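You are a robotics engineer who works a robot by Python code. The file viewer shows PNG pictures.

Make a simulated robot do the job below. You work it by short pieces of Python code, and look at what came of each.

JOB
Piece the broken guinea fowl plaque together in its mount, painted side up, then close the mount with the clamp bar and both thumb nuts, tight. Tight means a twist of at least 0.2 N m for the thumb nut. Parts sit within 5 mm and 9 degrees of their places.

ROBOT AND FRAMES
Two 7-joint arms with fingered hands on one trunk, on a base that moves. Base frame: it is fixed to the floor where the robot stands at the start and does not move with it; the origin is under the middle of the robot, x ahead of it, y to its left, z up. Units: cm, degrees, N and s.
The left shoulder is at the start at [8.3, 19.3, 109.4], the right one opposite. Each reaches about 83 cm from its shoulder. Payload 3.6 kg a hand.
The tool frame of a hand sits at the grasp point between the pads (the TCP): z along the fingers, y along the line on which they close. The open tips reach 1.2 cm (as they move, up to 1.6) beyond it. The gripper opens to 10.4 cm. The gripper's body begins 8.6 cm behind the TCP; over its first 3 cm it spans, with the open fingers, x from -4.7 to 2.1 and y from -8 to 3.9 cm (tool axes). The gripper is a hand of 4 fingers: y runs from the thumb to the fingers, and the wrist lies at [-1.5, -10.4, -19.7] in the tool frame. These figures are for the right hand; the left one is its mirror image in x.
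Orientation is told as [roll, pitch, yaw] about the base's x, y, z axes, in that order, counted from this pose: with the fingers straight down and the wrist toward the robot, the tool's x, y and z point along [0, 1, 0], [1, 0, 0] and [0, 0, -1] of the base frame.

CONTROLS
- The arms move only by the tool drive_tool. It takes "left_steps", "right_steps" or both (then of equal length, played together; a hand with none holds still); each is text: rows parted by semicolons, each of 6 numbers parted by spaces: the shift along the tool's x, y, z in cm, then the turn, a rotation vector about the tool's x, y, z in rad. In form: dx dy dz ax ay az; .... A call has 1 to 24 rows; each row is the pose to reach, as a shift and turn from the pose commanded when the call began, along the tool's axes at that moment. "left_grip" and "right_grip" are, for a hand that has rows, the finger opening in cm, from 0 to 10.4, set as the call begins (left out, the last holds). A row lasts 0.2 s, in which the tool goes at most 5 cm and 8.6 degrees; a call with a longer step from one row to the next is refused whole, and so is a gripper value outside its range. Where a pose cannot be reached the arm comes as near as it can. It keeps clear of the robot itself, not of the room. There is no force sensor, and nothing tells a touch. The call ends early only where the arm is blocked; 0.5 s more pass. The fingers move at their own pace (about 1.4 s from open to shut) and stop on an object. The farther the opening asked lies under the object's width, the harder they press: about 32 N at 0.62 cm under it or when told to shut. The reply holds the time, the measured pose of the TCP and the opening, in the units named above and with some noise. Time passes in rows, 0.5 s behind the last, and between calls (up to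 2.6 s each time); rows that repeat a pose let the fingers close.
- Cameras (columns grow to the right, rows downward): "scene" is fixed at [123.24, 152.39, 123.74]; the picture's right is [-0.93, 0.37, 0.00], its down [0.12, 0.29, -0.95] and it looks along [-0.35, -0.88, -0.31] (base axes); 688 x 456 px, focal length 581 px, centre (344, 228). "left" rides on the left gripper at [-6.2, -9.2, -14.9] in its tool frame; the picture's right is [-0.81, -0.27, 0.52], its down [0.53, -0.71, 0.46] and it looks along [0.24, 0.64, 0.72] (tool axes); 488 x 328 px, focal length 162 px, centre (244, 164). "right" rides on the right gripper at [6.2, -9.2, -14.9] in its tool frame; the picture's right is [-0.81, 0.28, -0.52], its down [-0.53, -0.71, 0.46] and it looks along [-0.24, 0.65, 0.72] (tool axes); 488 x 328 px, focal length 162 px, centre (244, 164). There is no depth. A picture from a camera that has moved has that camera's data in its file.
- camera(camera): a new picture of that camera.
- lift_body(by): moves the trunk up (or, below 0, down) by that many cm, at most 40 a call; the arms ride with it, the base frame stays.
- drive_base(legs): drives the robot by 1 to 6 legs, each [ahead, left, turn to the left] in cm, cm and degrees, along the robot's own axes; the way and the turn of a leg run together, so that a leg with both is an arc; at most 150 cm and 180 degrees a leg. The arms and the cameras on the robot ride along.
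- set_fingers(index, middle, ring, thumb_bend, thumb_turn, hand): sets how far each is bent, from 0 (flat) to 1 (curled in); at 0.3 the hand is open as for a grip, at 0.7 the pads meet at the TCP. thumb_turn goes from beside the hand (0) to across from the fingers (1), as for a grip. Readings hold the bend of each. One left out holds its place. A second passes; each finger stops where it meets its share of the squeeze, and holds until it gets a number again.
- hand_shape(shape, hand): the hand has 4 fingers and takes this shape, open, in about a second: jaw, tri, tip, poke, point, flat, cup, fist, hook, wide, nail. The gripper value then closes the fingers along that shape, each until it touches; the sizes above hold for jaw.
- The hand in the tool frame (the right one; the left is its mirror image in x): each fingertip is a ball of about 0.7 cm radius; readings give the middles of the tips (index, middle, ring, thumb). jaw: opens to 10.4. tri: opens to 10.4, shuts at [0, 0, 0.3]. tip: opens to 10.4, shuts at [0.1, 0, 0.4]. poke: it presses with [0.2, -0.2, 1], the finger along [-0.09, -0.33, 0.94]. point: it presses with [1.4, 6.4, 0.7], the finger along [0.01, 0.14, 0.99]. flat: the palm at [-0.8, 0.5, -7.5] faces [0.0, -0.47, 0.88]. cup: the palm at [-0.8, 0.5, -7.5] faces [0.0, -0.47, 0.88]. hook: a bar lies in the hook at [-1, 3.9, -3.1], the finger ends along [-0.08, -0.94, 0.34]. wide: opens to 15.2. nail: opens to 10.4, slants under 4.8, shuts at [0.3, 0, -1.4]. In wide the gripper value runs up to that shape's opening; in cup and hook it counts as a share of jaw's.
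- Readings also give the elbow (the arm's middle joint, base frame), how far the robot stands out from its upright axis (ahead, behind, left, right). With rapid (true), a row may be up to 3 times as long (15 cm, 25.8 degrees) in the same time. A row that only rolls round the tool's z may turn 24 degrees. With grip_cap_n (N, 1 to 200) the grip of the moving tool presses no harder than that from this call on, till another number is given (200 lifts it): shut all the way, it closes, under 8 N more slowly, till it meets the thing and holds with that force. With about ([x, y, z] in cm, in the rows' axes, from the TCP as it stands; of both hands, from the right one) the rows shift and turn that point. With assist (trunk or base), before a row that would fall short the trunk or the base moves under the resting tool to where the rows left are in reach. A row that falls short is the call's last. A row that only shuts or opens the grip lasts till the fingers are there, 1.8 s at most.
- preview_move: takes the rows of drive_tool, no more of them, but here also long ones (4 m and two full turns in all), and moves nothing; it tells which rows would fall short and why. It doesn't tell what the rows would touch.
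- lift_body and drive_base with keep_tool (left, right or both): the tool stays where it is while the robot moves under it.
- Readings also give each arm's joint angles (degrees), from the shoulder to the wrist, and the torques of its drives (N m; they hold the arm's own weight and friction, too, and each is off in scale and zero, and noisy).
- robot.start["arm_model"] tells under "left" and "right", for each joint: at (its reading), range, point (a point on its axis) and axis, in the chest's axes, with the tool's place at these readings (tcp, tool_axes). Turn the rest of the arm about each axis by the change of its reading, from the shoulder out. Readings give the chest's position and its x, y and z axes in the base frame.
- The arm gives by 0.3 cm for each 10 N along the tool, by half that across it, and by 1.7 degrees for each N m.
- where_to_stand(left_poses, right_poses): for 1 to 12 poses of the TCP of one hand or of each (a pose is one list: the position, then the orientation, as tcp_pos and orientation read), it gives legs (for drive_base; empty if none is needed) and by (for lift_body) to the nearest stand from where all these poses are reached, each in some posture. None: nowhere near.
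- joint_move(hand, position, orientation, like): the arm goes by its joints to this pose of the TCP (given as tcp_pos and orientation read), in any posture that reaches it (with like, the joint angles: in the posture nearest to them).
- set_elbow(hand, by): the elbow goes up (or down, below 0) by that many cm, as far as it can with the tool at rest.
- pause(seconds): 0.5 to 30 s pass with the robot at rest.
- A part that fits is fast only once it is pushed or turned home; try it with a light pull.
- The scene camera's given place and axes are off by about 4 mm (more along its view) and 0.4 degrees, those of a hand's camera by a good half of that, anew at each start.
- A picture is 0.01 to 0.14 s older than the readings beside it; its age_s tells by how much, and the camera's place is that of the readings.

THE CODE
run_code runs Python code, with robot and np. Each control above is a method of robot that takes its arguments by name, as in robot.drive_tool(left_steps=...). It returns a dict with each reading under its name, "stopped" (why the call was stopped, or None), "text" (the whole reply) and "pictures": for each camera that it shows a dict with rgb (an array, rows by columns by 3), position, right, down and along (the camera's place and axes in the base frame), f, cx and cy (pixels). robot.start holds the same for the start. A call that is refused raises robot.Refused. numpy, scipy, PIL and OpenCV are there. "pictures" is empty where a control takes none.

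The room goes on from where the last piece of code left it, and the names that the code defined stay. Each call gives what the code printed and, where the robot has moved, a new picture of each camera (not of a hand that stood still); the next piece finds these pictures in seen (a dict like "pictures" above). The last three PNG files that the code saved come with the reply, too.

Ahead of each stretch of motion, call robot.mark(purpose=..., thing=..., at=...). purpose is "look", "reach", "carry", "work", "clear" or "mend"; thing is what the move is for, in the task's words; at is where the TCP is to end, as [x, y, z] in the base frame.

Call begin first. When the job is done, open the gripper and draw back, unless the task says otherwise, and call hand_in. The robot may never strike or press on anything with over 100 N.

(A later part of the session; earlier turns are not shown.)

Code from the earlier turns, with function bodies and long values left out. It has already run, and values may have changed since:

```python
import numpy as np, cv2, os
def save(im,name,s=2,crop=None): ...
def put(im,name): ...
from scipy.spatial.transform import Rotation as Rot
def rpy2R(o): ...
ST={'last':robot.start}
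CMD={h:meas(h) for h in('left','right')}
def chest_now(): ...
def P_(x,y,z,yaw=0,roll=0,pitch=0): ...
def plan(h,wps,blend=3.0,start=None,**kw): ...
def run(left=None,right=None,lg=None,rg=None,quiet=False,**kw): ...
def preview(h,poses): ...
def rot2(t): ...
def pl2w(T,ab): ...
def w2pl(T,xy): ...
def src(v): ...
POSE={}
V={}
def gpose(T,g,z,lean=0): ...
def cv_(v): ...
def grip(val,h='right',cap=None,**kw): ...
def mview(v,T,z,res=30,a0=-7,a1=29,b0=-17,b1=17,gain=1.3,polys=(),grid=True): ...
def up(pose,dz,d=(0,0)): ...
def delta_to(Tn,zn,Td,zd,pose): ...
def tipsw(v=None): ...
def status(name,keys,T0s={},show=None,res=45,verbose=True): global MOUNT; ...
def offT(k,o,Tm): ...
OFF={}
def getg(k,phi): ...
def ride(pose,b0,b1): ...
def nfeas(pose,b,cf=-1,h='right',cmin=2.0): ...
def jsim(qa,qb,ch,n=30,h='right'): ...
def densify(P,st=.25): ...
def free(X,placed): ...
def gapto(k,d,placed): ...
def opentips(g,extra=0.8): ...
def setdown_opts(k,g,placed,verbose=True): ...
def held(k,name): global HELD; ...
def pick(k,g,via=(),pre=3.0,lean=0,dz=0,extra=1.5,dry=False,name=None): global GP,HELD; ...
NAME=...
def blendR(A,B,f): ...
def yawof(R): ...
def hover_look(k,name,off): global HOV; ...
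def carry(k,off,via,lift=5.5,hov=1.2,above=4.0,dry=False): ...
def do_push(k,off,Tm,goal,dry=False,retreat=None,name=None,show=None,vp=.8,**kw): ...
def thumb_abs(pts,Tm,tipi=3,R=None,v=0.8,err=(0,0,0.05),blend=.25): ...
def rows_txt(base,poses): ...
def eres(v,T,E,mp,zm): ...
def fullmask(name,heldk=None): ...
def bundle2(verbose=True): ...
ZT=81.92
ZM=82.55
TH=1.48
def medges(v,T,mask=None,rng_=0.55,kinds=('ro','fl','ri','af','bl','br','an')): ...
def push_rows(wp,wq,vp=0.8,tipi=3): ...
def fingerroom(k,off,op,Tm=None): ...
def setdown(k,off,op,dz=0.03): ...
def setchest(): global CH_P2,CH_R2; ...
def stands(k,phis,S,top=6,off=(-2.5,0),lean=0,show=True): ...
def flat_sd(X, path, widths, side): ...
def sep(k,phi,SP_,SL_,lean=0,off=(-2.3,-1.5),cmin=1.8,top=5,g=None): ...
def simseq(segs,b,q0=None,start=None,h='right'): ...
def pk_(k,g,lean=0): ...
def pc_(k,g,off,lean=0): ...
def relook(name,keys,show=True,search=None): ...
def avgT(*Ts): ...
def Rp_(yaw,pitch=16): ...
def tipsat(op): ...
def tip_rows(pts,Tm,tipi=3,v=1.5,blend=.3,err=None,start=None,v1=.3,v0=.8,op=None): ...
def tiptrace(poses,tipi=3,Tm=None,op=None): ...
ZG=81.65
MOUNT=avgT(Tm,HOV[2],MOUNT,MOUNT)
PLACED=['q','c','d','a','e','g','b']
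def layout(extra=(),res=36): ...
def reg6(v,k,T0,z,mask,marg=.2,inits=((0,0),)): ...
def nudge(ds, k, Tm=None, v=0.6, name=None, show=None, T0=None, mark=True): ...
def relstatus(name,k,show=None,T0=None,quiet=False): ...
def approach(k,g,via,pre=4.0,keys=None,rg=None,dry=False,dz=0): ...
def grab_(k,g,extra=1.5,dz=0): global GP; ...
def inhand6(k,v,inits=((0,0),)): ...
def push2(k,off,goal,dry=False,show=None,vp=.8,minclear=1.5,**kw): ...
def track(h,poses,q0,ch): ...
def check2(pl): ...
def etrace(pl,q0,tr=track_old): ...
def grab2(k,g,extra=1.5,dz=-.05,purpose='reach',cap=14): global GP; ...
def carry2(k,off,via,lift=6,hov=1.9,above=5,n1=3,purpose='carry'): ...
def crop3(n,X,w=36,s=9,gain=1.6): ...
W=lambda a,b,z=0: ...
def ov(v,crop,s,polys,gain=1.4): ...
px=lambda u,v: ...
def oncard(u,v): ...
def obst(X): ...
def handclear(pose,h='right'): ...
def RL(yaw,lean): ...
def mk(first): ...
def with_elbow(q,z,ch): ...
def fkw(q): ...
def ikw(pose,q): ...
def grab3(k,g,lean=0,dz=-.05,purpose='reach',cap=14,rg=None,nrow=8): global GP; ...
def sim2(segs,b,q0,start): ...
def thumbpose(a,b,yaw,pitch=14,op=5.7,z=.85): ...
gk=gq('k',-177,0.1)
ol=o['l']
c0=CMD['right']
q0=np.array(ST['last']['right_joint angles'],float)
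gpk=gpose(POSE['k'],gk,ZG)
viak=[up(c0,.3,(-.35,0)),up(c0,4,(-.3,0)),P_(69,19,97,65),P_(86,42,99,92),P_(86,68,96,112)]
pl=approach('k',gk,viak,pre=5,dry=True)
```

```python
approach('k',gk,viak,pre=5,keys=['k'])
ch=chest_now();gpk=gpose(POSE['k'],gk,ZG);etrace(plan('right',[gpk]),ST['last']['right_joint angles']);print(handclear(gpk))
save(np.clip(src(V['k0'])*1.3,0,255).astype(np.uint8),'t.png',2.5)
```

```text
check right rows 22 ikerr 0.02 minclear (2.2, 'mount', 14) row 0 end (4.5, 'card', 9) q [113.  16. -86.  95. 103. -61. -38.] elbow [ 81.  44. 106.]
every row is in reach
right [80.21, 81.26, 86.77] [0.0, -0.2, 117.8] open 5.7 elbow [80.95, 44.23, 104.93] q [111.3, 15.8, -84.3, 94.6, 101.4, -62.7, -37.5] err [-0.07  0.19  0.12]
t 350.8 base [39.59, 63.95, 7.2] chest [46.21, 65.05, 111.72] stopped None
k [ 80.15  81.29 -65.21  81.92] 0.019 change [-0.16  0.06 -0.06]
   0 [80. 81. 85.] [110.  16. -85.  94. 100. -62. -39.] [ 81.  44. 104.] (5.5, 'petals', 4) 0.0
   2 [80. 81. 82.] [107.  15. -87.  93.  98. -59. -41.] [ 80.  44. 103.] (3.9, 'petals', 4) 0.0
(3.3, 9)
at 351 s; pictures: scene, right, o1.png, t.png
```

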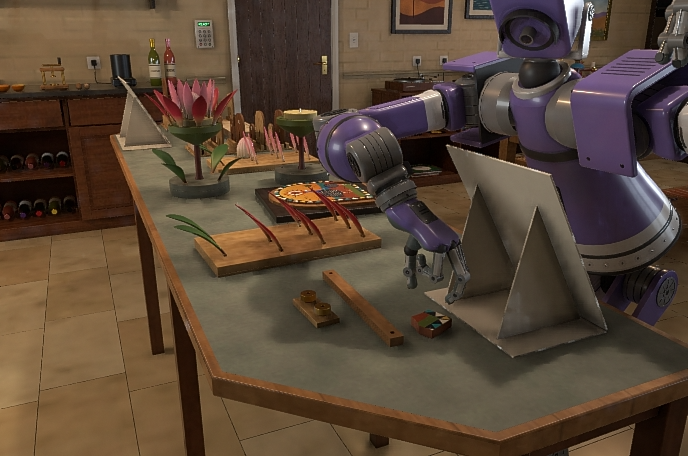

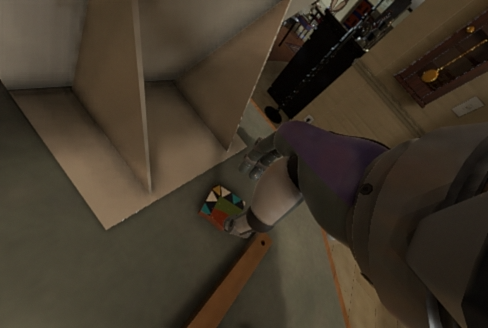

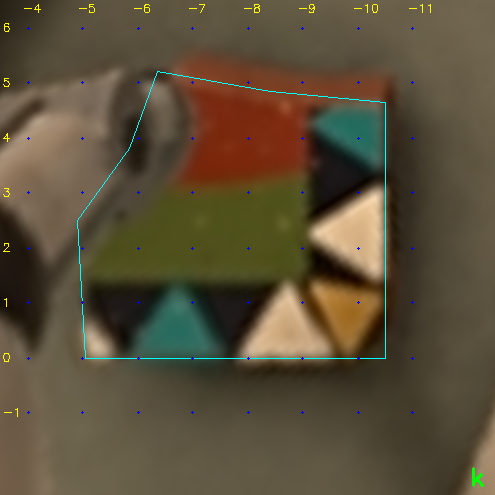

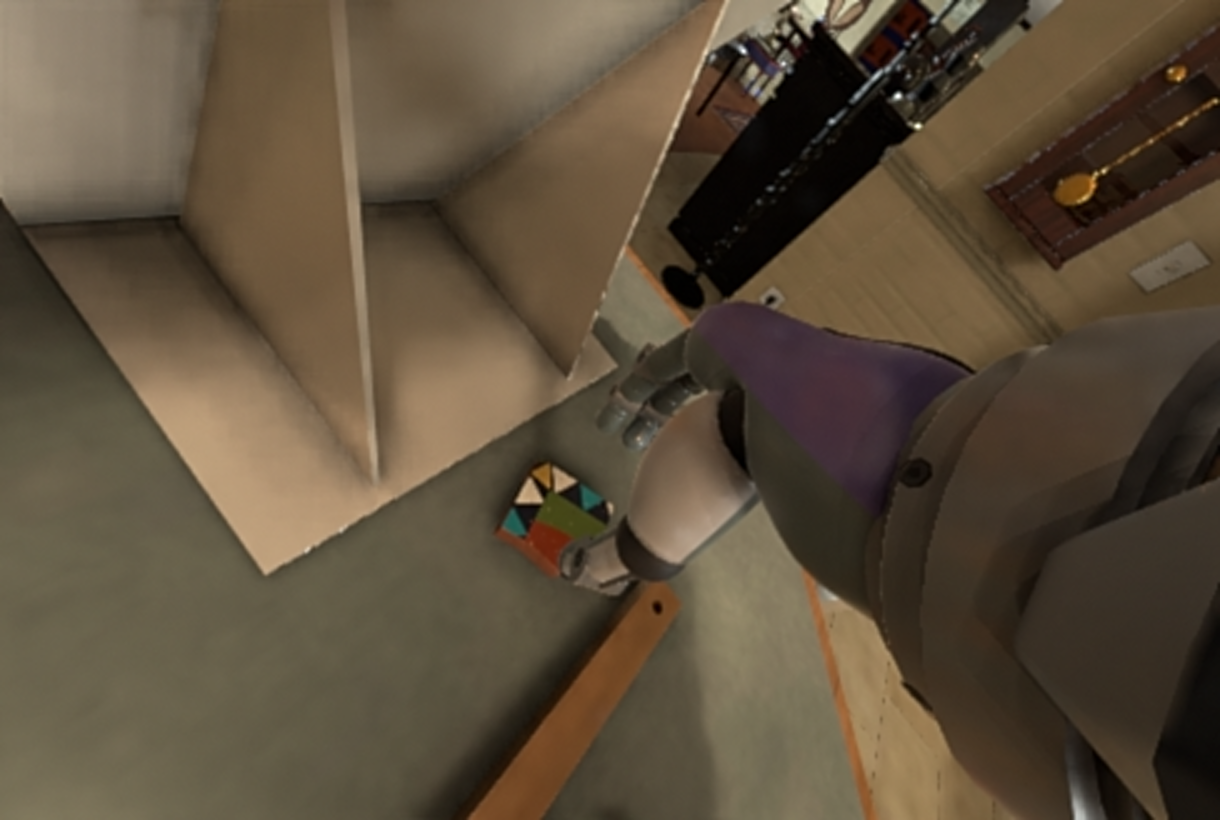

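```python
T=grab3('k',gk,0,dz=-.12,rg=6.6)
offk=(-3.55,.27,0);fingerroom('k',offk,5.4)
c0=CMD['right'];x0,y0_,z0=c0[0]
viak2=[(x0+.5,y0_-.3,z0+6,115),(87,68,96,100),(92,46,98.5,30),(86,22,97,-50),(70,6,90,-115)]
pl=carry('k',offk,viak2,lift=0,hov=1.9,above=3.6,dry=True);check2(pl);ch=chest_now();etrace(pl,ST['last']['right_joint angles'])
```

```text
opening 4.02 width 4.99 [[0.97, 2.68, 0.29], [-0.9, 2.6, 0.38], [-2.57, -0.5, -6.45], [0.05, -2.97, 0.22]] [0.55, 0.55, 1.0, 0.55, 1.0]
in hand [ 80.34  80.94 -63.55  81.92] 0.035 moved [ 0.19 -0.36] 1.7 opening 4.02 tips z [0.86 0.81 0.72]
right [80.2, 81.17, 81.53] [0.0, -0.2, 117.8] open 4.02 elbow [80.13, 44.09, 102.18] q [105.9, 15.5, -86.6, 92.4, 97.5, -59.7, -40.8] err [0.08 0.05 0.  ]
t 354.8 base [39.59, 63.95, 7.2] chest [46.21, 65.05, 111.72] stopped None
finger room [1.75 4.28 4.67] [[2.1, -7.5], [-4.9, -8.6], [-4.9, -6.8]] shard gap 0.32
check right rows 43 ikerr 0.01 minclear (2.7, 'mount', 14) row 42 end (2.7, 'mount', 14) q [  96.  113.  -88.   84.   89. -104.  159.] elbow [ 46.  15. 115.]
every row is in reach set-down [58.76  0.85 83.64] 118 -> 178
ikerr 0.01 {'table': 4.3, 'mount': 2.7, 'A': 3.4, 'B': 17.4, 'petals': 4.9, 'card': 3.9} [  96.  113.  -88.   84.   89. -104.  159.] min|q6| 60.0
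ikerr 0.01 {'table': 4.3, 'mount': 2.7, 'A': 3.4, 'B': 17.4, 'petals': 4.6, 'card': 3.9} [ 114.  113.  -96.   84.   82. -111.  159.] min|q6| 61.0
   0 [80. 81. 83.] [108.  16. -86.  94.  98. -61. -38.] [ 81.  44. 103.] (4.6, 'petals', 4) 0.0
   3 [84. 74. 92.] [116.  29. -79. 102. 104. -66. -31.] [ 80.  37. 108.] (9.3, 'petals', 4) 0.0
   6 [88. 64. 96.] [119.  46. -76. 108. 104. -67. -21.] [ 76.  29. 110.] (12.7, 'petals', 4) 0.0
   9 [90. 57. 97.] [122.  60. -77. 116.  96. -64.  -1.] [ 71.  23. 111.] (15.3, 'petals', 2) 0.0
   12 [91. 49. 98.] [124.  71. -78. 120.  87. -66.  17.] [ 67.  19. 112.] (17.0, 'petals', 2) 0.0
   15 [91. 42. 98.] [125.  80. -78. 124.  77. -72.  37.] [ 62.  17. 112.] (17.3, 'card', 7) 0.0
   18 [89. 35. 98.] [125.  88. -78. 128.  69. -79.  55.] [ 58.  16. 111.] (17.3, 'card', 7) 0.0
   21 [87. 28. 97.] [125.  94. -79. 128.  63. -88.  70.] [ 55.  15. 111.] (17.3, 'card', 7) 0.0
   24 [85. 21. 97.] [123.  98. -80. 125.  59. -97.  83.] [ 53.  15. 111.] (17.3, 'card', 7) 0.0
   27 [79. 15. 94.] [ 121.  106.  -83.  125.   57. -103.   99.] [ 48.  15. 111.] (17.3, 'card', 7) 0.0
   30 [73.  9. 91.] [ 120.  111.  -87.  119.   57. -106.  112.] [ 45.  15. 111.] (17.3, 'card', 7) 0.0
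   33 [68.  5. 90.] [ 120.  113.  -91.  110.   60. -110.  126.] [ 44.  15. 111.] (17.3, 'card', 7) 0.0
   36 [64.  3. 89.] [ 118.  113.  -92.  101.   68. -114.  141.] [ 44.  15. 111.] (17.3, 'card', 7) 0.0
   39 [60.  2. 88.] [ 113.  114.  -92.   90.   78. -114.  154.] [ 44.  15. 112.] (15.3, 'A', 0) 0.0
   42 [59.  1. 86.] [ 114.  113.  -96.   84.   82. -111.  159.] [ 44.  15. 112.] (13.0, 'A', 0) 0.0
   42 [59.  1. 86.] [ 114.  113.  -96.   84.   82. -111.  159.] [ 44.  15. 112.] (13.0, 'A', 0) 0.0
at 355 s; pictures: scene, right, t.png
```

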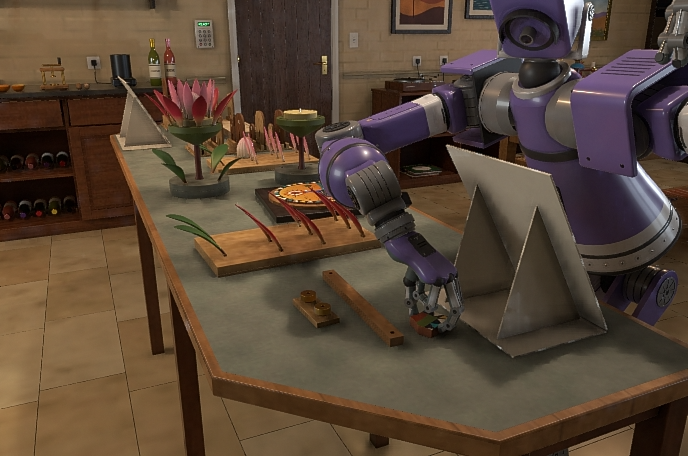

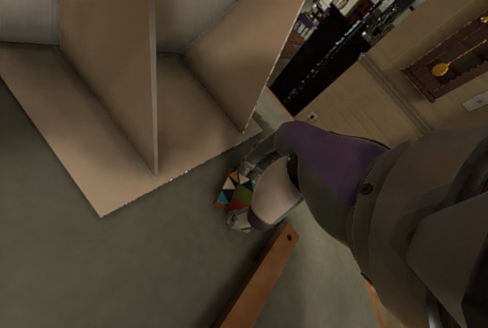

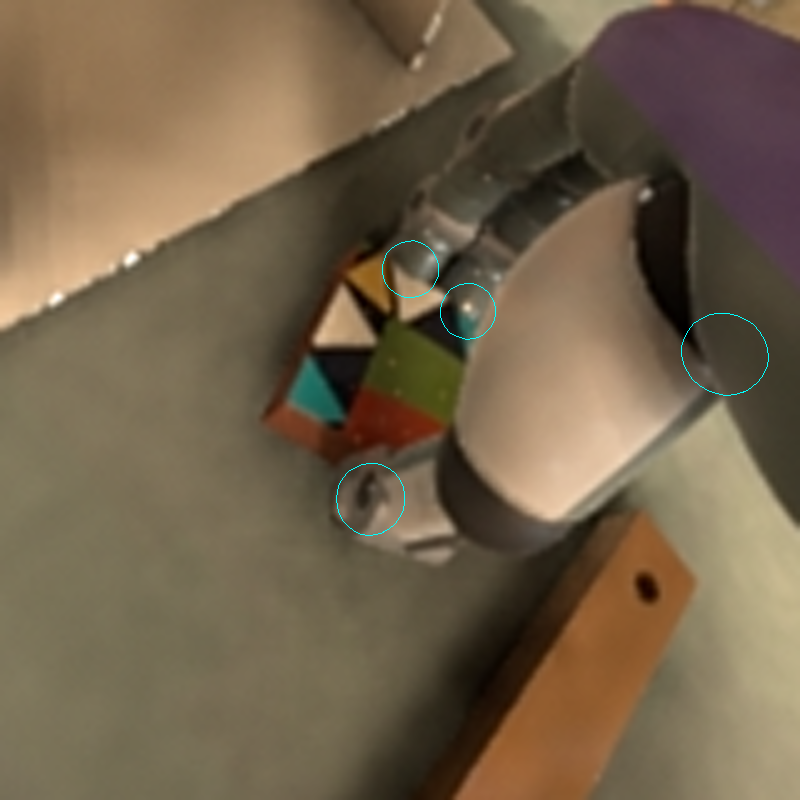

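```python
x6,bot=inhand6('k',V['kg']);print((bot[:,2]-ZT+TH).round(2))
if abs(x6[4])<8 and abs(x6[5])<8:
    r_=carry2('k',offk,viak2,lift=0,above=3.6,n1=19)
    if r_ is not None: x6,bot=inhand6('k',V['kh']);print((bot[:,2]-ZM).round(2),ST['last']['right_fingertips'])
```

```text
pred [80.34 80.94] -63.6 81.92
0.033 [ 80.33  80.97 -63.37  81.89   0.19  -0.02]
[-0.02 -0.03 -0.03 -0.03 -0.02 -0.02 -0.02]
check right rows 43 ikerr 0.01 minclear (2.7, 'mount', 14) row 42 end (2.7, 'mount', 14) q [  96.  113.  -88.   84.   89. -104.  159.] elbow [ 46.  15. 115.]
every row is in reach set-down [58.76  0.85 83.64] 118 -> 178
ikerr 0.01 {'table': 4.3, 'mount': 2.7, 'A': 3.4, 'B': 17.4, 'petals': 4.9, 'card': 3.9} [  96.  113.  -88.   84.   89. -104.  159.] min|q6| 60.0
ikerr 0.01 {'table': 4.3, 'mount': 2.7, 'A': 3.4, 'B': 17.4, 'petals': 4.6, 'card': 3.9} [ 114.  113.  -96.   84.   82. -111.  159.] min|q6| 61.0
after lift 4.03 [89.13, 34.96, 97.79]
right [58.7, 0.93, 85.5] [-0.2, -0.4, 177.9] open 4.02 elbow [46.49, 15.56, 116.99] q [83.3, 113.2, -82.2, 84.6, 95.1, -98.7, 159.2] err [-0.06  0.08 -0.04]
t 364.2 base [39.59, 63.95, 7.2] chest [46.15, 65.05, 111.75] stopped None
mount [60.7   8.58 -3.4 ] {'ro': (13, -0.03), 'ri': (5, 0.15), 'an': (24, 0.0), 'bl': (17, 0.08)}
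hover: pred [-3.61  0.12 -0.05] seen [-3.8   0.36  0.69] 0.063 height 1.86 opening 4.02 want (-3.55, 0.27, 0)
    i [ 0.17 -0.24  2.61] 0.18 was (0.18, -0.07, 2.2)
    n [ 0.3  -0.29 -0.86] 0.06 was (0.25, 0.02, -0.4)
    h [ 0.08 -0.21  0.52] 0.08 was (0.04, -0.02, 0.6)
    p [ 0.24 -0.27  1.61] 0.13 was (0.23, -0.03, 1.7)
    j [ 0.13 -0.14 -0.3 ] 0.02 was (0.14, 0.02, -0.7)
    f [ 0.17 -0.23  0.03] 0.02 was (0.22, 0.02, 0.5)
    l [ 0.13 -0.14  0.87] 0.02 was (0.16, 0.07, 0.8)
pred [58.97  0.93] -3.5 85.89
0.059 [58.75  1.2  -2.05 85.79 -2.2   1.71]
[1.62 1.71 1.79 1.93 1.72 1.64 1.64] [[0.97, 2.68, 0.29], [-0.9, 2.6, 0.38], [-2.63, -0.46, -6.61], [0.05, -2.97, 0.22]]
at 364 s; pictures: scene, right, t.png
```

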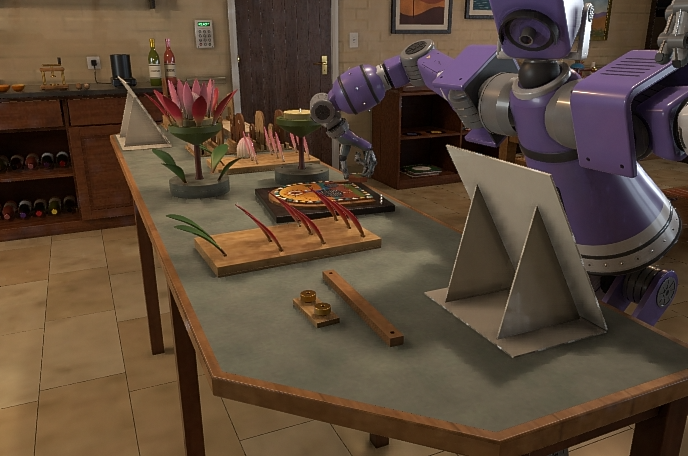

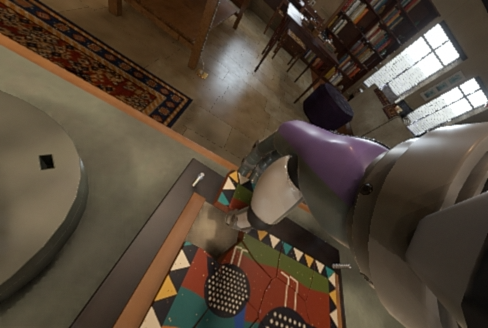

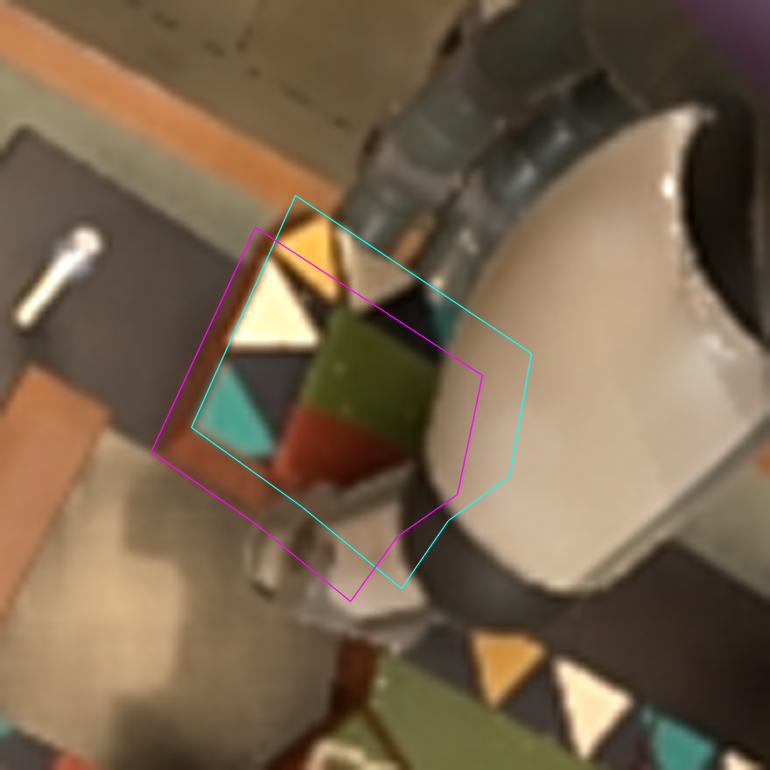

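```python
T,zc,Tm=HOV
tg=delta_to(T,zc,offT('k',(-3.65,.03,0),Tm),ZM+TH+.05,CMD['right'])
robot.mark(purpose='carry',thing=NAME['k'],at=tg[0].round(1).tolist())
pl=plan('right',[up(tg,1.3),tg],v=.8,v1=.45,blend=.3);assert 'every row' in preview('right',pl)
run(right=pl);grip(5.3,quiet=True)
Tr,o=relstatus('ks','k',T0=(-3.65,.25,0),show=(-7,9,-15,5));ok=o['k']
print('tips',np.c_[w2pl(Tr,tipsw()[:,:2]),tipsw()[:,2]-ZM][[3,0,1]].round(2).tolist())
```

```text
right [58.83, 0.48, 83.6] [-0.3, -0.5, 177.5] open 4.02 elbow [47.69, 15.64, 116.22] q [82.9, 110.9, -84.2, 81.9, 95.6, -96.4, 159.0] err [-0.05 -0.03 -0.13]
t 365.3 base [39.59, 63.95, 7.2] chest [46.13, 65.06, 111.76] stopped None
tips [[0.91, 3.3, 0.36], [-0.8, 3.41, 0.49], [-2.54, -0.68, -5.57], [0.04, -3.42, 0.24]]
mount [60.63  8.32 -3.35] {'ro': (10, -0.07), 'ri': (3, -0.05), 'an': (16, 0.0), 'bl': (8, 0.07)}
frame from neighbours [60.57  8.18 -3.37]
  i rel [0.15 0.03 2.51] rim [ 0.09 -0.12  2.49] 0.2 was [ 0.18 -0.07  2.2 ]
  n rel [ 0.27  0.01 -0.63] rim [ 0.22 -0.14 -0.64] 0.06 was [ 0.25  0.02 -0.4 ]
  h rel [0.05 0.   0.59] rim [ 0.   -0.14  0.57] 0.09 was [ 0.04 -0.02  0.6 ]
  p rel [0.24 0.01 1.71] rim [ 0.19 -0.14  1.7 ] 0.12 was [ 0.23 -0.03  1.7 ]
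  j rel [ 0.14 -0.01 -0.44] rim [ 0.09 -0.16 -0.46] 0.02 was [ 0.14  0.02 -0.7 ]
  f rel [0.2  0.   0.04] rim [ 0.15 -0.14  0.02] 0.02 was [0.22 0.02 0.5 ]
  l rel [0.14 0.06 1.16] rim [ 0.09 -0.09  1.14] 0.03 was [0.16 0.07 0.8 ]
  k rel [-3.52  0.29  0.54] rim [-3.58  0.15  0.53] 0.06 was [9 9 9]
thumb [ 2.1  -7.74] 0.81
tips [[2.1, -7.74, 0.81], [-4.61, -8.71, 0.74], [-4.74, -7.0, 0.62]]
at 367 s; pictures: scene, right, o1.png
```

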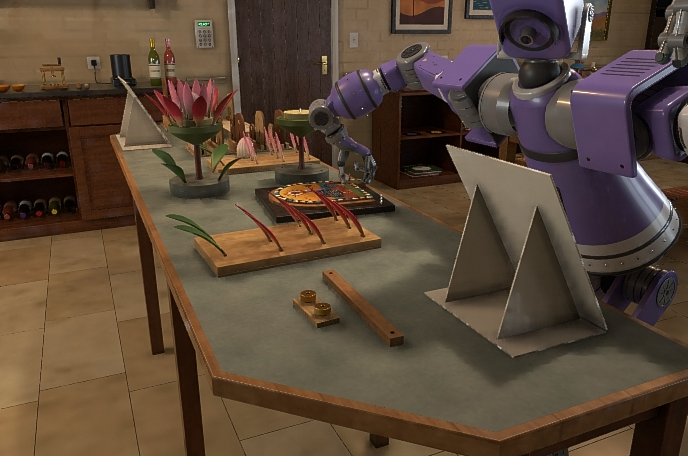

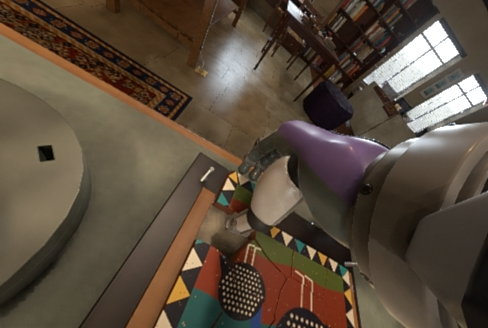

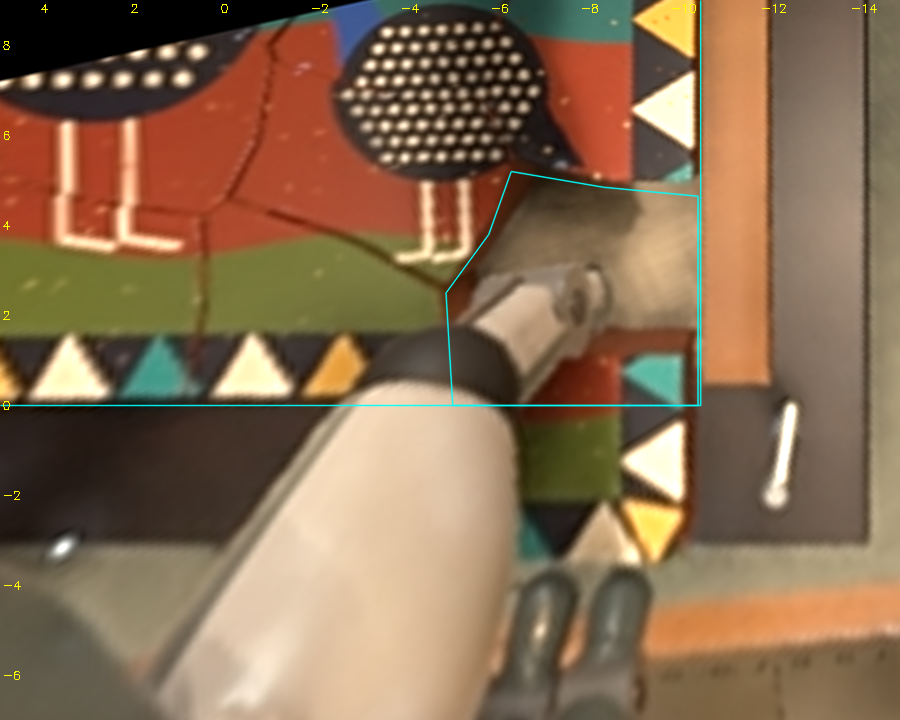

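```python
tl=np.array(ST['last']['right_fingertips']);fm=(tl[0]+tl[1])/2
c0=CMD['right'];now=c0[0]+c0[1]@fm;Rk=Rp_(-185,-16)
ab_now=w2pl(Tr,(tipsw()[0,:2]+tipsw()[1,:2])/2);print(ab_now)
def Wk(a,b,z=.85): return np.r_[now[:2]+rot2(MOUNT[2])@(np.array([a,b])-ab_now),ZM+z]
r1=plan('right',[(Wk(-4.6,-7.7),Rk)],start=(now,c0[1]),v=3.5,w=7,v1=.8)
r2=plan('right',[(Wk(-4.1,-7.7),Rk),(Wk(-3.15,-7.95),Rk),(Wk(-1.85,-7.98),Rk)],blend=.3,start=r1[-1],v=.6,v0=.5,v1=.25,acc=.3)
pl=[(p-R@fm,R) for p,R in r1+r2];pl.append(pl[-1]);tiptrace(pl);check2(pl);pv=preview('right',pl);print(pv[:60])
if 'every row' in pv:
    robot.mark(purpose='work',thing=NAME['k']+': slide it into its place',at=pl[-1][0].round(1).tolist());run(right=pl)
    Tr,o=relstatus('kp','k',T0=(-1.3,0,0),show=(-7,9,-15,5));print('tips',np.c_[w2pl(Tr,tipsw()[:,:2]),tipsw()[:,2]-ZM][[3,0,1]].round(2).tolist())
```

```text
[-4.67 -7.86]
[[2.1, -8.0, 1.5], [-4.6, -8.8, 0.9], [-4.7, -7.1, 0.7]]
[[2.0, -8.0, 2.1], [-4.6, -8.8, 0.9], [-4.7, -7.1, 0.7]]
[[1.9, -8.1, 2.6], [-4.6, -8.8, 0.9], [-4.6, -7.0, 0.8]]
[[1.8, -8.1, 2.9], [-4.6, -8.7, 0.9], [-4.6, -7.0, 0.8]]
[[2.3, -8.1, 2.9], [-4.1, -8.8, 0.9], [-4.1, -7.0, 0.8]]
[[2.9, -8.2, 2.9], [-3.6, -8.9, 0.9], [-3.6, -7.2, 0.8]]
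[[3.4, -8.3, 2.9], [-3.1, -9.0, 0.9], [-3.1, -7.3, 0.8]]
[[3.9, -8.3, 2.9], [-2.6, -9.0, 0.9], [-2.6, -7.3, 0.8]]
[[4.3, -8.3, 2.9], [-2.1, -9.0, 0.9], [-2.2, -7.3, 0.8]]
[[4.6, -8.4, 2.9], [-1.9, -9.0, 0.9], [-1.9, -7.3, 0.8]]
[[4.6, -8.4, 2.9], [-1.9, -9.0, 0.9], [-1.9, -7.3, 0.8]]
ikerr 0.02 {'table': 5.1, 'mount': 1.5, 'A': 3.1, 'B': 19.4, 'petals': 24.8, 'card': 17.3} [105. 117. -91.  86.  92. -93. 160.] min|q6| 91.0
ikerr 0.01 {'table': 5.1, 'mount': 1.5, 'A': 3.1, 'B': 19.4, 'petals': 24.8, 'card': 17.3} [ 89. 118. -86.  86. 100. -86. 159.] min|q6| 83.0
every row is in reach
right fingertips at the last pose, as 
right [61.52, 0.22, 84.67] [0.0, 16.0, 174.8] open 5.42 elbow [44.08, 16.27, 117.58] q [87.9, 117.9, -85.5, 86.1, 100.6, -85.1, 159.0] err [ 0.08  0.11 -0.06]
t 369.4 base [39.59, 63.95, 7.2] chest [46.11, 65.06, 111.76] stopped None
mount [60.61  8.25 -3.33] {'ro': (24, -0.05), 'ri': (6, -0.26), 'an': (9, 0.0), 'bl': (17, 0.03)}
frame from neighbours [60.6   8.18 -2.86]
  e rel [ 0.15 -0.04 -0.33] rim [ 0.08 -0.02  0.14] 0.02 was [0.08 0.   1.3 ]
  b rel [ 0.03 -0.05 -0.61] rim [ 0.09 -0.01 -0.15] 0.04 was [ 0.12  0.05 -0.8 ]
  o rel [0.07 0.04 0.58] rim [0.03 0.06 1.04] 0.12 was [0.1  0.02 2.7 ]
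  m rel [-0.07 -0.02  0.65] rim [-0.07  0.01  1.12] 0.07 was [-0.04  0.07  0.9 ]
  i rel [ 0.1  -0.05  2.23] rim [ 0.13 -0.04  2.7 ] 0.1 was [ 0.18 -0.07  2.2 ]
  n rel [ 0.16 -0.05 -1.27] rim [ 0.22 -0.06 -0.81] 0.05 was [ 0.25  0.02 -0.4 ]
  h rel [0.15 0.15 0.28] rim [0.13 0.13 0.74] 0.08 was [ 0.04 -0.02  0.6 ]
  p rel [ 0.21 -0.06  2.21] rim [ 0.23 -0.08  2.67] 0.16 was [ 0.23 -0.03  1.7 ]
  j rel [ 0.17 -0.03 -0.7 ] rim [ 0.09 -0.07 -0.24] 0.01 was [ 0.14  0.02 -0.7 ]
  f rel [0.39 0.13 3.43] rim [0.4  0.07 3.89] 0.02 was [0.22 0.02 0.5 ]
  l rel [0.16 0.09 1.03] rim [0.12 0.04 1.49] 0.02 was [0.16 0.07 0.8 ]
  k rel [-1.56  0.02  4.24] rim [-1.51 -0.05  4.7 ] 0.15 was [9 9 9]
thumb [ 4.66 -8.08] 2.83
tips [[4.66, -8.08, 2.83], [-1.86, -8.7, 0.78], [-1.89, -6.92, 0.71]]
at 369 s; pictures: scene, right, o1.png
```

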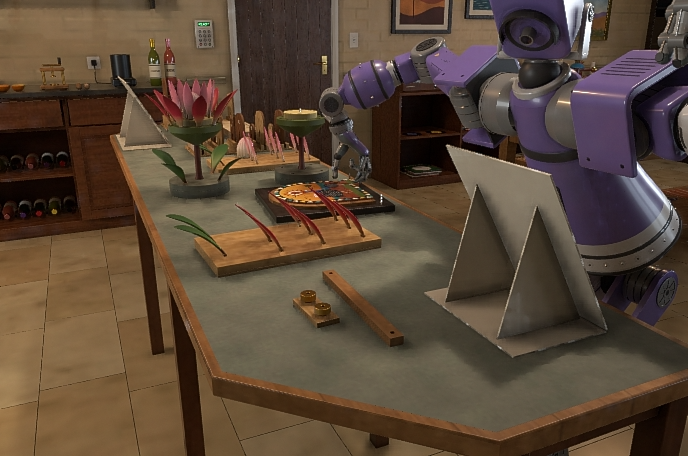

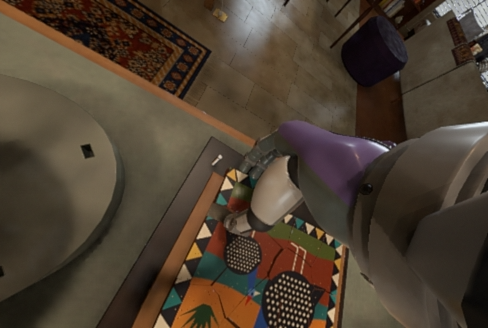

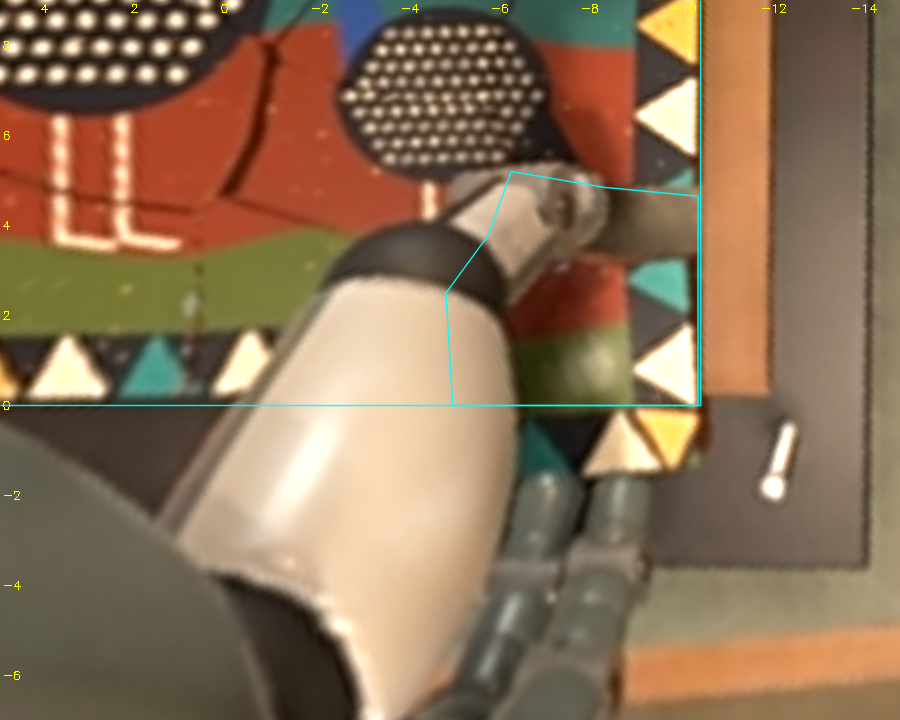

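```python
print(ST['last']['right_fingertips'])
Tr,o=nudge([(-.3,.1),(-.3,1.0),(.55,1.0)],'k',T0=(-1.0,0,1),show=(-7,9,-15,5),v=.5,name='kq')
print('tips',np.c_[w2pl(Tr,tipsw()[:,:2]),tipsw()[:,2]-ZM][[3,0,1]].round(2).tolist(),ST['last']['right_fingertips'])
```

```text
[[0.92, 3.39, 0.42], [-0.86, 3.5, 0.46], [-2.53, -0.74, -5.53], [0.04, -3.42, 0.24]]
right [61.58, 1.08, 84.8] [0.1, 15.7, 174.8] open 5.59 elbow [44.01, 16.33, 118.27] q [87.3, 118.2, -84.6, 88.4, 100.5, -85.4, 161.0] err [-0.46  0.01  0.07]
t 371.1 base [39.59, 63.95, 7.1] chest [46.0, 64.95, 111.76] stopped None
mount [60.55  8.23 -3.28] {'ro': (26, -0.05), 'ri': (6, -0.2), 'an': (11, 0.01), 'bl': (21, 0.02)}
frame from neighbours [60.59  8.2  -3.12]
  e rel [ 0.13 -0.01 -0.13] rim [ 0.15 -0.01  0.03] 0.03 was [0.08 0.   1.3 ]
  b rel [ 0.08 -0.03  0.31] rim [ 0.15 -0.02  0.47] 0.05 was [ 0.12  0.05 -0.8 ]
  o rel [0.04 0.07 0.78] rim [0.07 0.08 0.94] 0.12 was [0.1  0.02 2.7 ]
  m rel [-0.09 -0.01  0.95] rim [-0.05 -0.01  1.11] 0.07 was [-0.04  0.07  0.9 ]
  i rel [ 0.13 -0.06  2.15] rim [ 0.19 -0.06  2.31] 0.1 was [ 0.18 -0.07  2.2 ]
  n rel [ 0.17 -0.07 -1.12] rim [ 0.23 -0.07 -0.97] 0.05 was [ 0.25  0.02 -0.4 ]
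  h rel [0.14 0.16 0.34] rim [0.17 0.15 0.5 ] 0.07 was [ 0.04 -0.02  0.6 ]
  j rel [ 0.09 -0.02 -0.06] rim [ 0.11 -0.04  0.1 ] 0.01 was [ 0.14  0.02 -0.7 ]
  f rel [0.42 0.08 5.27] rim [0.46 0.06 5.43] 0.01 was [0.22 0.02 0.5 ]
  l rel [0.09 0.09 1.52] rim [0.13 0.07 1.68] 0.02 was [0.16 0.07 0.8 ]
  k rel [-1.51 -0.03  3.65] rim [-1.45 -0.06  3.8 ] 0.14 was [9 9 9]
thumb [ 4.73 -7.22] 2.94
tips [[4.73, -7.22, 2.94], [-2.03, -7.8, 0.92], [-2.11, -6.11, 0.82]] [[0.86, 3.61, 0.37], [-0.82, 3.77, 0.42], [-2.53, -0.74, -5.53], [0.04, -3.42, 0.24]]
at 371 s; pictures: scene, right, o1.png
```

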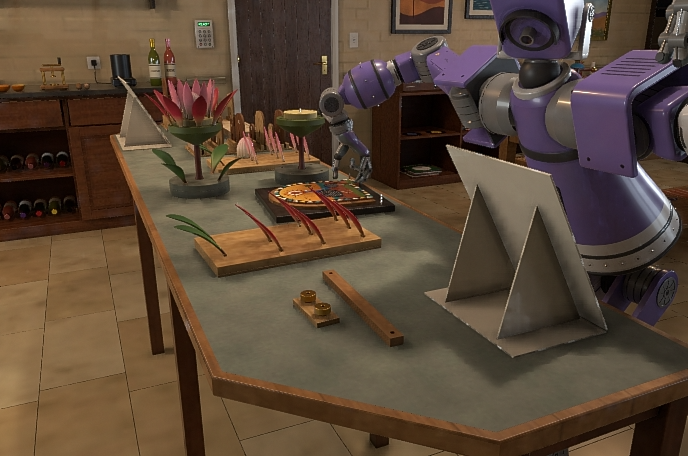

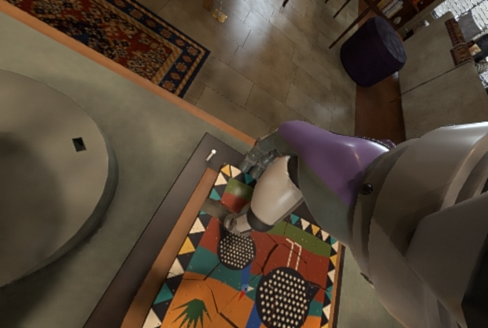

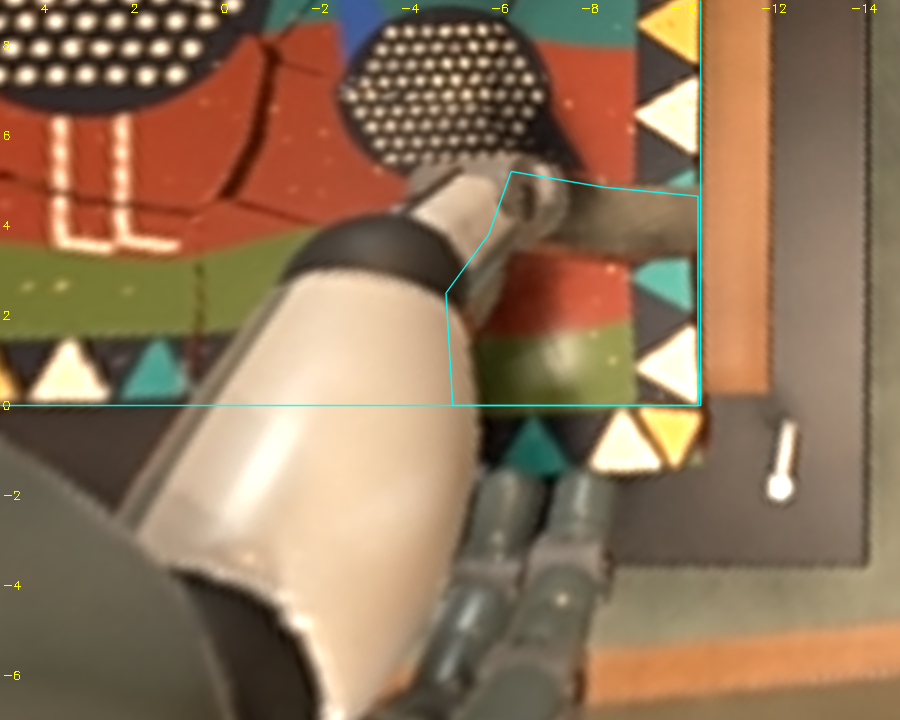

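```python
c0=CMD['right'];d=lambda a,b:rot2(MOUNT[2])@np.array([a,b])
wps=[up(c0,0,d(-1.1,0)),up(c0,2.2,d(-1.1,0)),up(c0,2.6,d(1.5,5.0))]
pl=plan('right',wps,blend=.6,v=1.8,v0=.7,v1=.8);check2(pl);pv=preview('right',pl);print(pv[:50]);assert 'every row' in pv
robot.mark(purpose='mend',thing=NAME['k']+': ease off and see where it is wedged',at=wps[-1][0].round(1).tolist());run(right=pl)
Tr,o=relstatus('kr','k',T0=(-1.5,0,3.6),show=(-4,9,-13,2))
vc=cv_(V['kr']);put(mview(vc,Tr,ZM+TH,80,-3,7,-13,1,polys=[],gain=1.8),'t.png')
```

```text
ikerr 0.02 {'table': 5.8, 'mount': 2.3, 'A': 4.3, 'B': 22.1, 'petals': 21.3, 'card': 17.4} [ 87. 120. -78. 100. 101. -90. 171.] min|q6| 88.0
ikerr 0.01 {'table': 5.8, 'mount': 2.3, 'A': 4.3, 'B': 22.1, 'petals': 21.3, 'card': 17.4} [ 86. 120. -78. 100. 101. -89. 171.] min|q6| 85.0
every row is in reach
right fingertips at the last
right [63.95, 5.97, 87.45] [0.0, 15.9, 174.8] open 5.26 elbow [42.73, 16.85, 119.19] q [86.8, 120.8, -77.6, 99.7, 101.5, -89.6, 171.0] err [ 0.13 -0.01  0.12]
t 372.7 base [39.59, 63.95, 7.2] chest [46.35, 65.12, 111.64] stopped None
mount [60.46  8.3  -3.19] {'ro': (86, -0.03), 'an': (18, -0.0), 'bl': (30, -0.01), 'br': (49, 0.0)}
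frame from neighbours [60.53  8.28 -3.2 ]
  c rel [ 0.02 -0.06  0.64] rim [ 0.09 -0.09  0.63] 0.03 was [ 0.08 -0.02  0.1 ]
  d rel [0.11 0.13 2.22] rim [0.18 0.11 2.21] 0.05 was [0.02 0.1  0.3 ]
  a rel [-0.02  0.09  1.43] rim [0.05 0.07 1.42] 0.06 was [0.   0.15 2.2 ]
  e rel [0.15 0.06 0.02] rim [0.22 0.04 0.01] 0.02 was [0.08 0.   1.3 ]
  g rel [ 0.08 -0.15 -0.25] rim [ 0.15 -0.17 -0.26] 0.04 was [ 0.12 -0.1   0.  ]
  b rel [ 0.12 -0.04 -0.03] rim [ 0.19 -0.06 -0.04] 0.04 was [ 0.12  0.05 -0.8 ]
  o rel [0.07 0.13 0.78] rim [0.14 0.11 0.77] 0.07 was [0.1  0.02 2.7 ]
  m rel [-0.05  0.03  0.9 ] rim [0.02 0.01 0.89] 0.06 was [-0.04  0.07  0.9 ]
  i rel [ 0.16 -0.03  2.37] rim [ 0.23 -0.05  2.36] 0.08 was [ 0.18 -0.07  2.2 ]
  n rel [ 0.21 -0.07 -0.85] rim [ 0.27 -0.09 -0.86] 0.03 was [ 0.25  0.02 -0.4 ]
  h rel [0.16 0.2  0.44] rim [0.23 0.18 0.44] 0.06 was [ 0.04 -0.02  0.6 ]
  p rel [ 0.24 -0.07  2.2 ] rim [ 0.31 -0.09  2.19] 0.07 was [ 0.23 -0.03  1.7 ]
  j rel [ 0.09  0.06 -0.09] rim [ 0.16  0.04 -0.1 ] 0.01 was [ 0.14  0.02 -0.7 ]
  f rel [0.34 0.16 5.11] rim [0.4  0.14 5.1 ] 0.27 was [0.22 0.02 0.5 ]
  k rel [-1.54 -0.03  3.81] rim [-1.48 -0.05  3.8 ] 0.04 was [9 9 9]
thumb [ 6.9  -2.27] 5.61
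at 373 s; pictures: scene, right, o1.png, t.png
```

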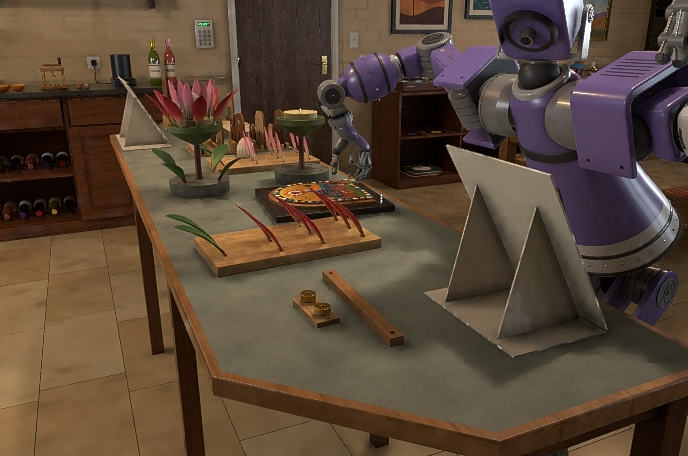

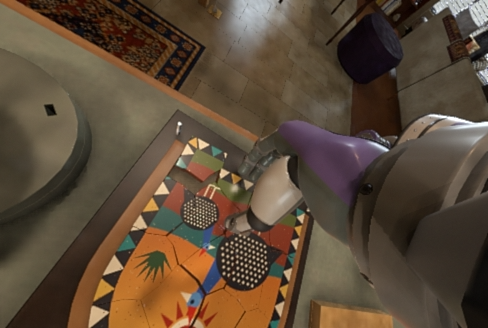

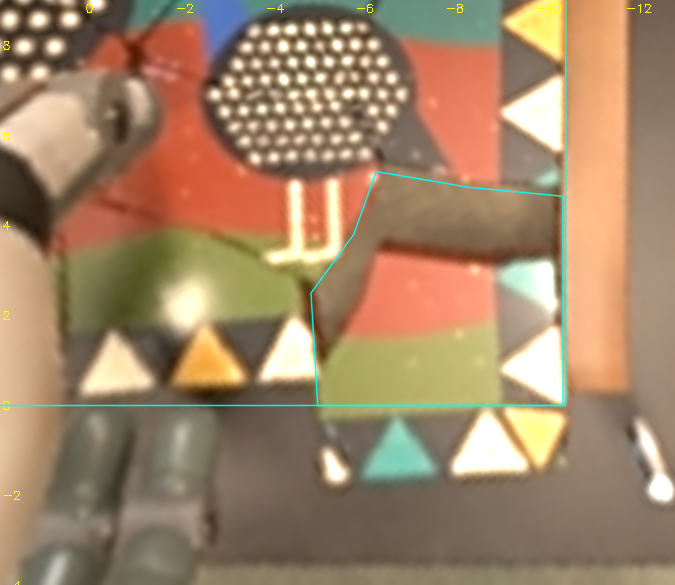

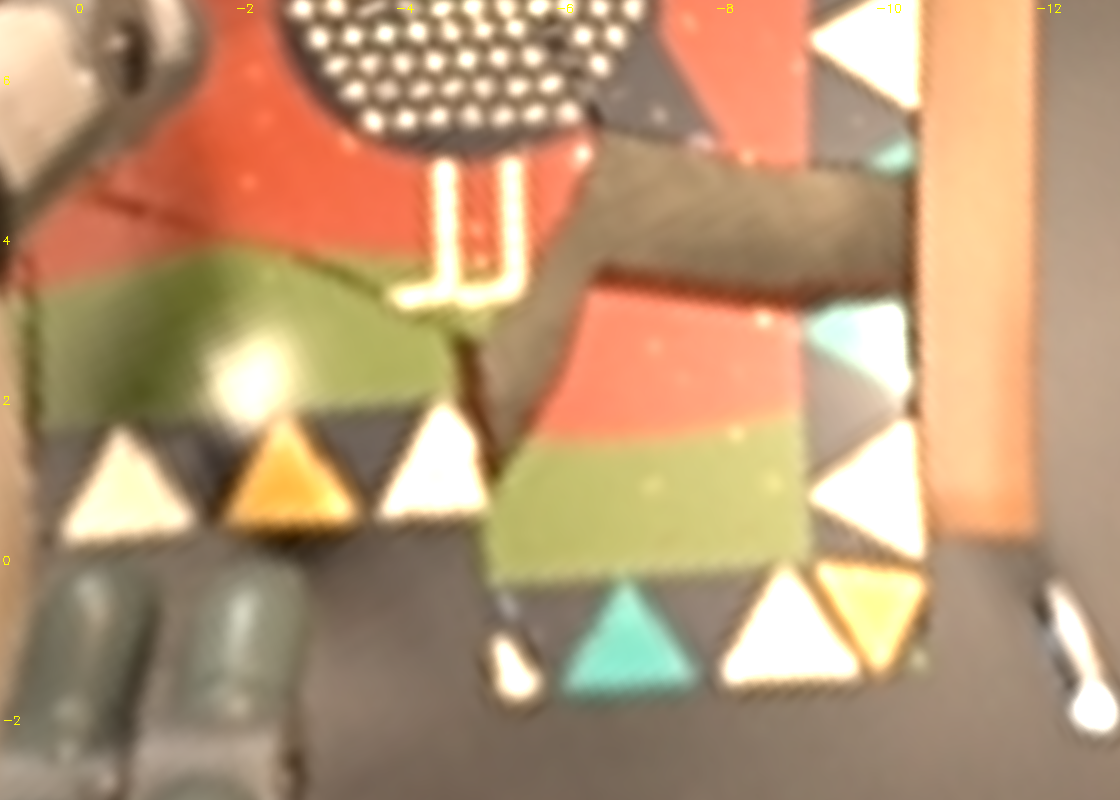

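```python
OFF.update(h=(.15,.18,.4),e=(.14,.03,0),o=(.06,.1,.8),d=(.1,.12,2),a=(-.02,.1,1.5),n=(.2,-.06,-.9),p=(.23,-.06,2.2),i=(.15,-.04,2.3),m=(-.06,.02,.9),j=(.1,.03,-.1),l=(.12,.09,1.3),f=(.4,.12,5.1),b=(.1,-.03,0),c=(.04,-.05,.5),g=(.1,-.14,-.2))
tl=np.array(ST['last']['right_fingertips']);c0=CMD['right'];print(tl)
def RPL(yaw,pitch,lean): return rpy2R([0,0,yaw])@Rot.from_euler('y',-lean,degrees=True).as_matrix()@Rot.from_euler('x',-pitch,degrees=True).as_matrix()
def tipplan(ti,pts,start=None,v=1.5,**kw):
    pc,Rc=start or CMD['right'];t_=tl[ti] if isinstance(ti,int) else ti
    wp=[(np.r_[pl2w(MOUNT,np.array(p[:2])),ZM+p[2]],p[3]) for p in pts];kw.setdefault('v0',.8);kw.setdefault('v1',.3);kw.setdefault('acc',.6);kw.setdefault('blend',.3)
    return [(p-R@t_,R) for p,R in plan('right',wp,start=(pc+Rc@t_,Rc),v=v,w=7,**kw)]
for ti,ln in((1,-12),(0,12)):
    Rd=RPL(-175,-16,ln)
    pa=tipplan(ti,[(1.7,-3.9,3.0,Rd),(1.7,-3.9,2.5,Rd)],v=2,v1=.5);pb=tipplan(ti,[(1.7,-3.9,1.88,Rd)],start=pa[-1],v=.4,v0=.4,v1=.2);pc_2=tipplan(ti,[(1.15,-3.7,1.88,Rd)],start=pb[-1],v=.25,v0=.25,v1=.2)
    pl=pa+pb+[pb[-1]]+pc_2+[pc_2[-1]];print(ti,ln);tiptrace(pl[-2:]);check2(pl);print(preview('right',pl)[:60])
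```

```text
[[ 0.98  3.28  0.42]
 [-0.86  3.29  0.41]
 [-2.53 -0.74 -5.53]
 [ 0.04 -3.42  0.24]]
1 -12
[[7.6, -3.2, 4.0], [1.4, -5.5, 2.3], [1.1, -3.7, 1.9]]
[[7.6, -3.2, 4.0], [1.4, -5.5, 2.3], [1.1, -3.7, 1.9]]
ikerr 0.02 {'table': 6.4, 'mount': 2.8, 'A': 9.8, 'B': 21.0, 'petals': 21.4, 'card': 17.2} [ 42. 129. -65. 108. 106. -55. 171.] min|q6| 55.0
ikerr 0.02 {'table': 6.4, 'mount': 2.8, 'A': 9.8, 'B': 21.0, 'petals': 21.4, 'card': 17.2} [ 41. 130. -65. 108. 107. -55. 171.] min|q6| 55.0
every row is in reach
right fingertips at the last pose, as 
0 12
[[7.4, -2.3, 4.1], [1.1, -3.7, 1.9], [0.9, -1.9, 2.3]]
[[7.4, -2.3, 4.1], [1.1, -3.7, 1.9], [0.9, -1.9, 2.3]]
ikerr 0.02 {'table': 6.5, 'mount': 2.9, 'A': 5.4, 'B': 17.6, 'petals': 21.6, 'card': 17.2} [ 105.  115.  -88.   87.   99. -101.  152.] min|q6| 94.0
ikerr 0.01 {'table': 6.5, 'mount': 2.9, 'A': 5.4, 'B': 17.6, 'petals': 21.6, 'card': 17.2} [ 88. 115. -80.  87. 106. -93. 150.] min|q6| 90.0
every row is in reach
right fingertips at the last pose, as
at 373 s; pictures: scene
```

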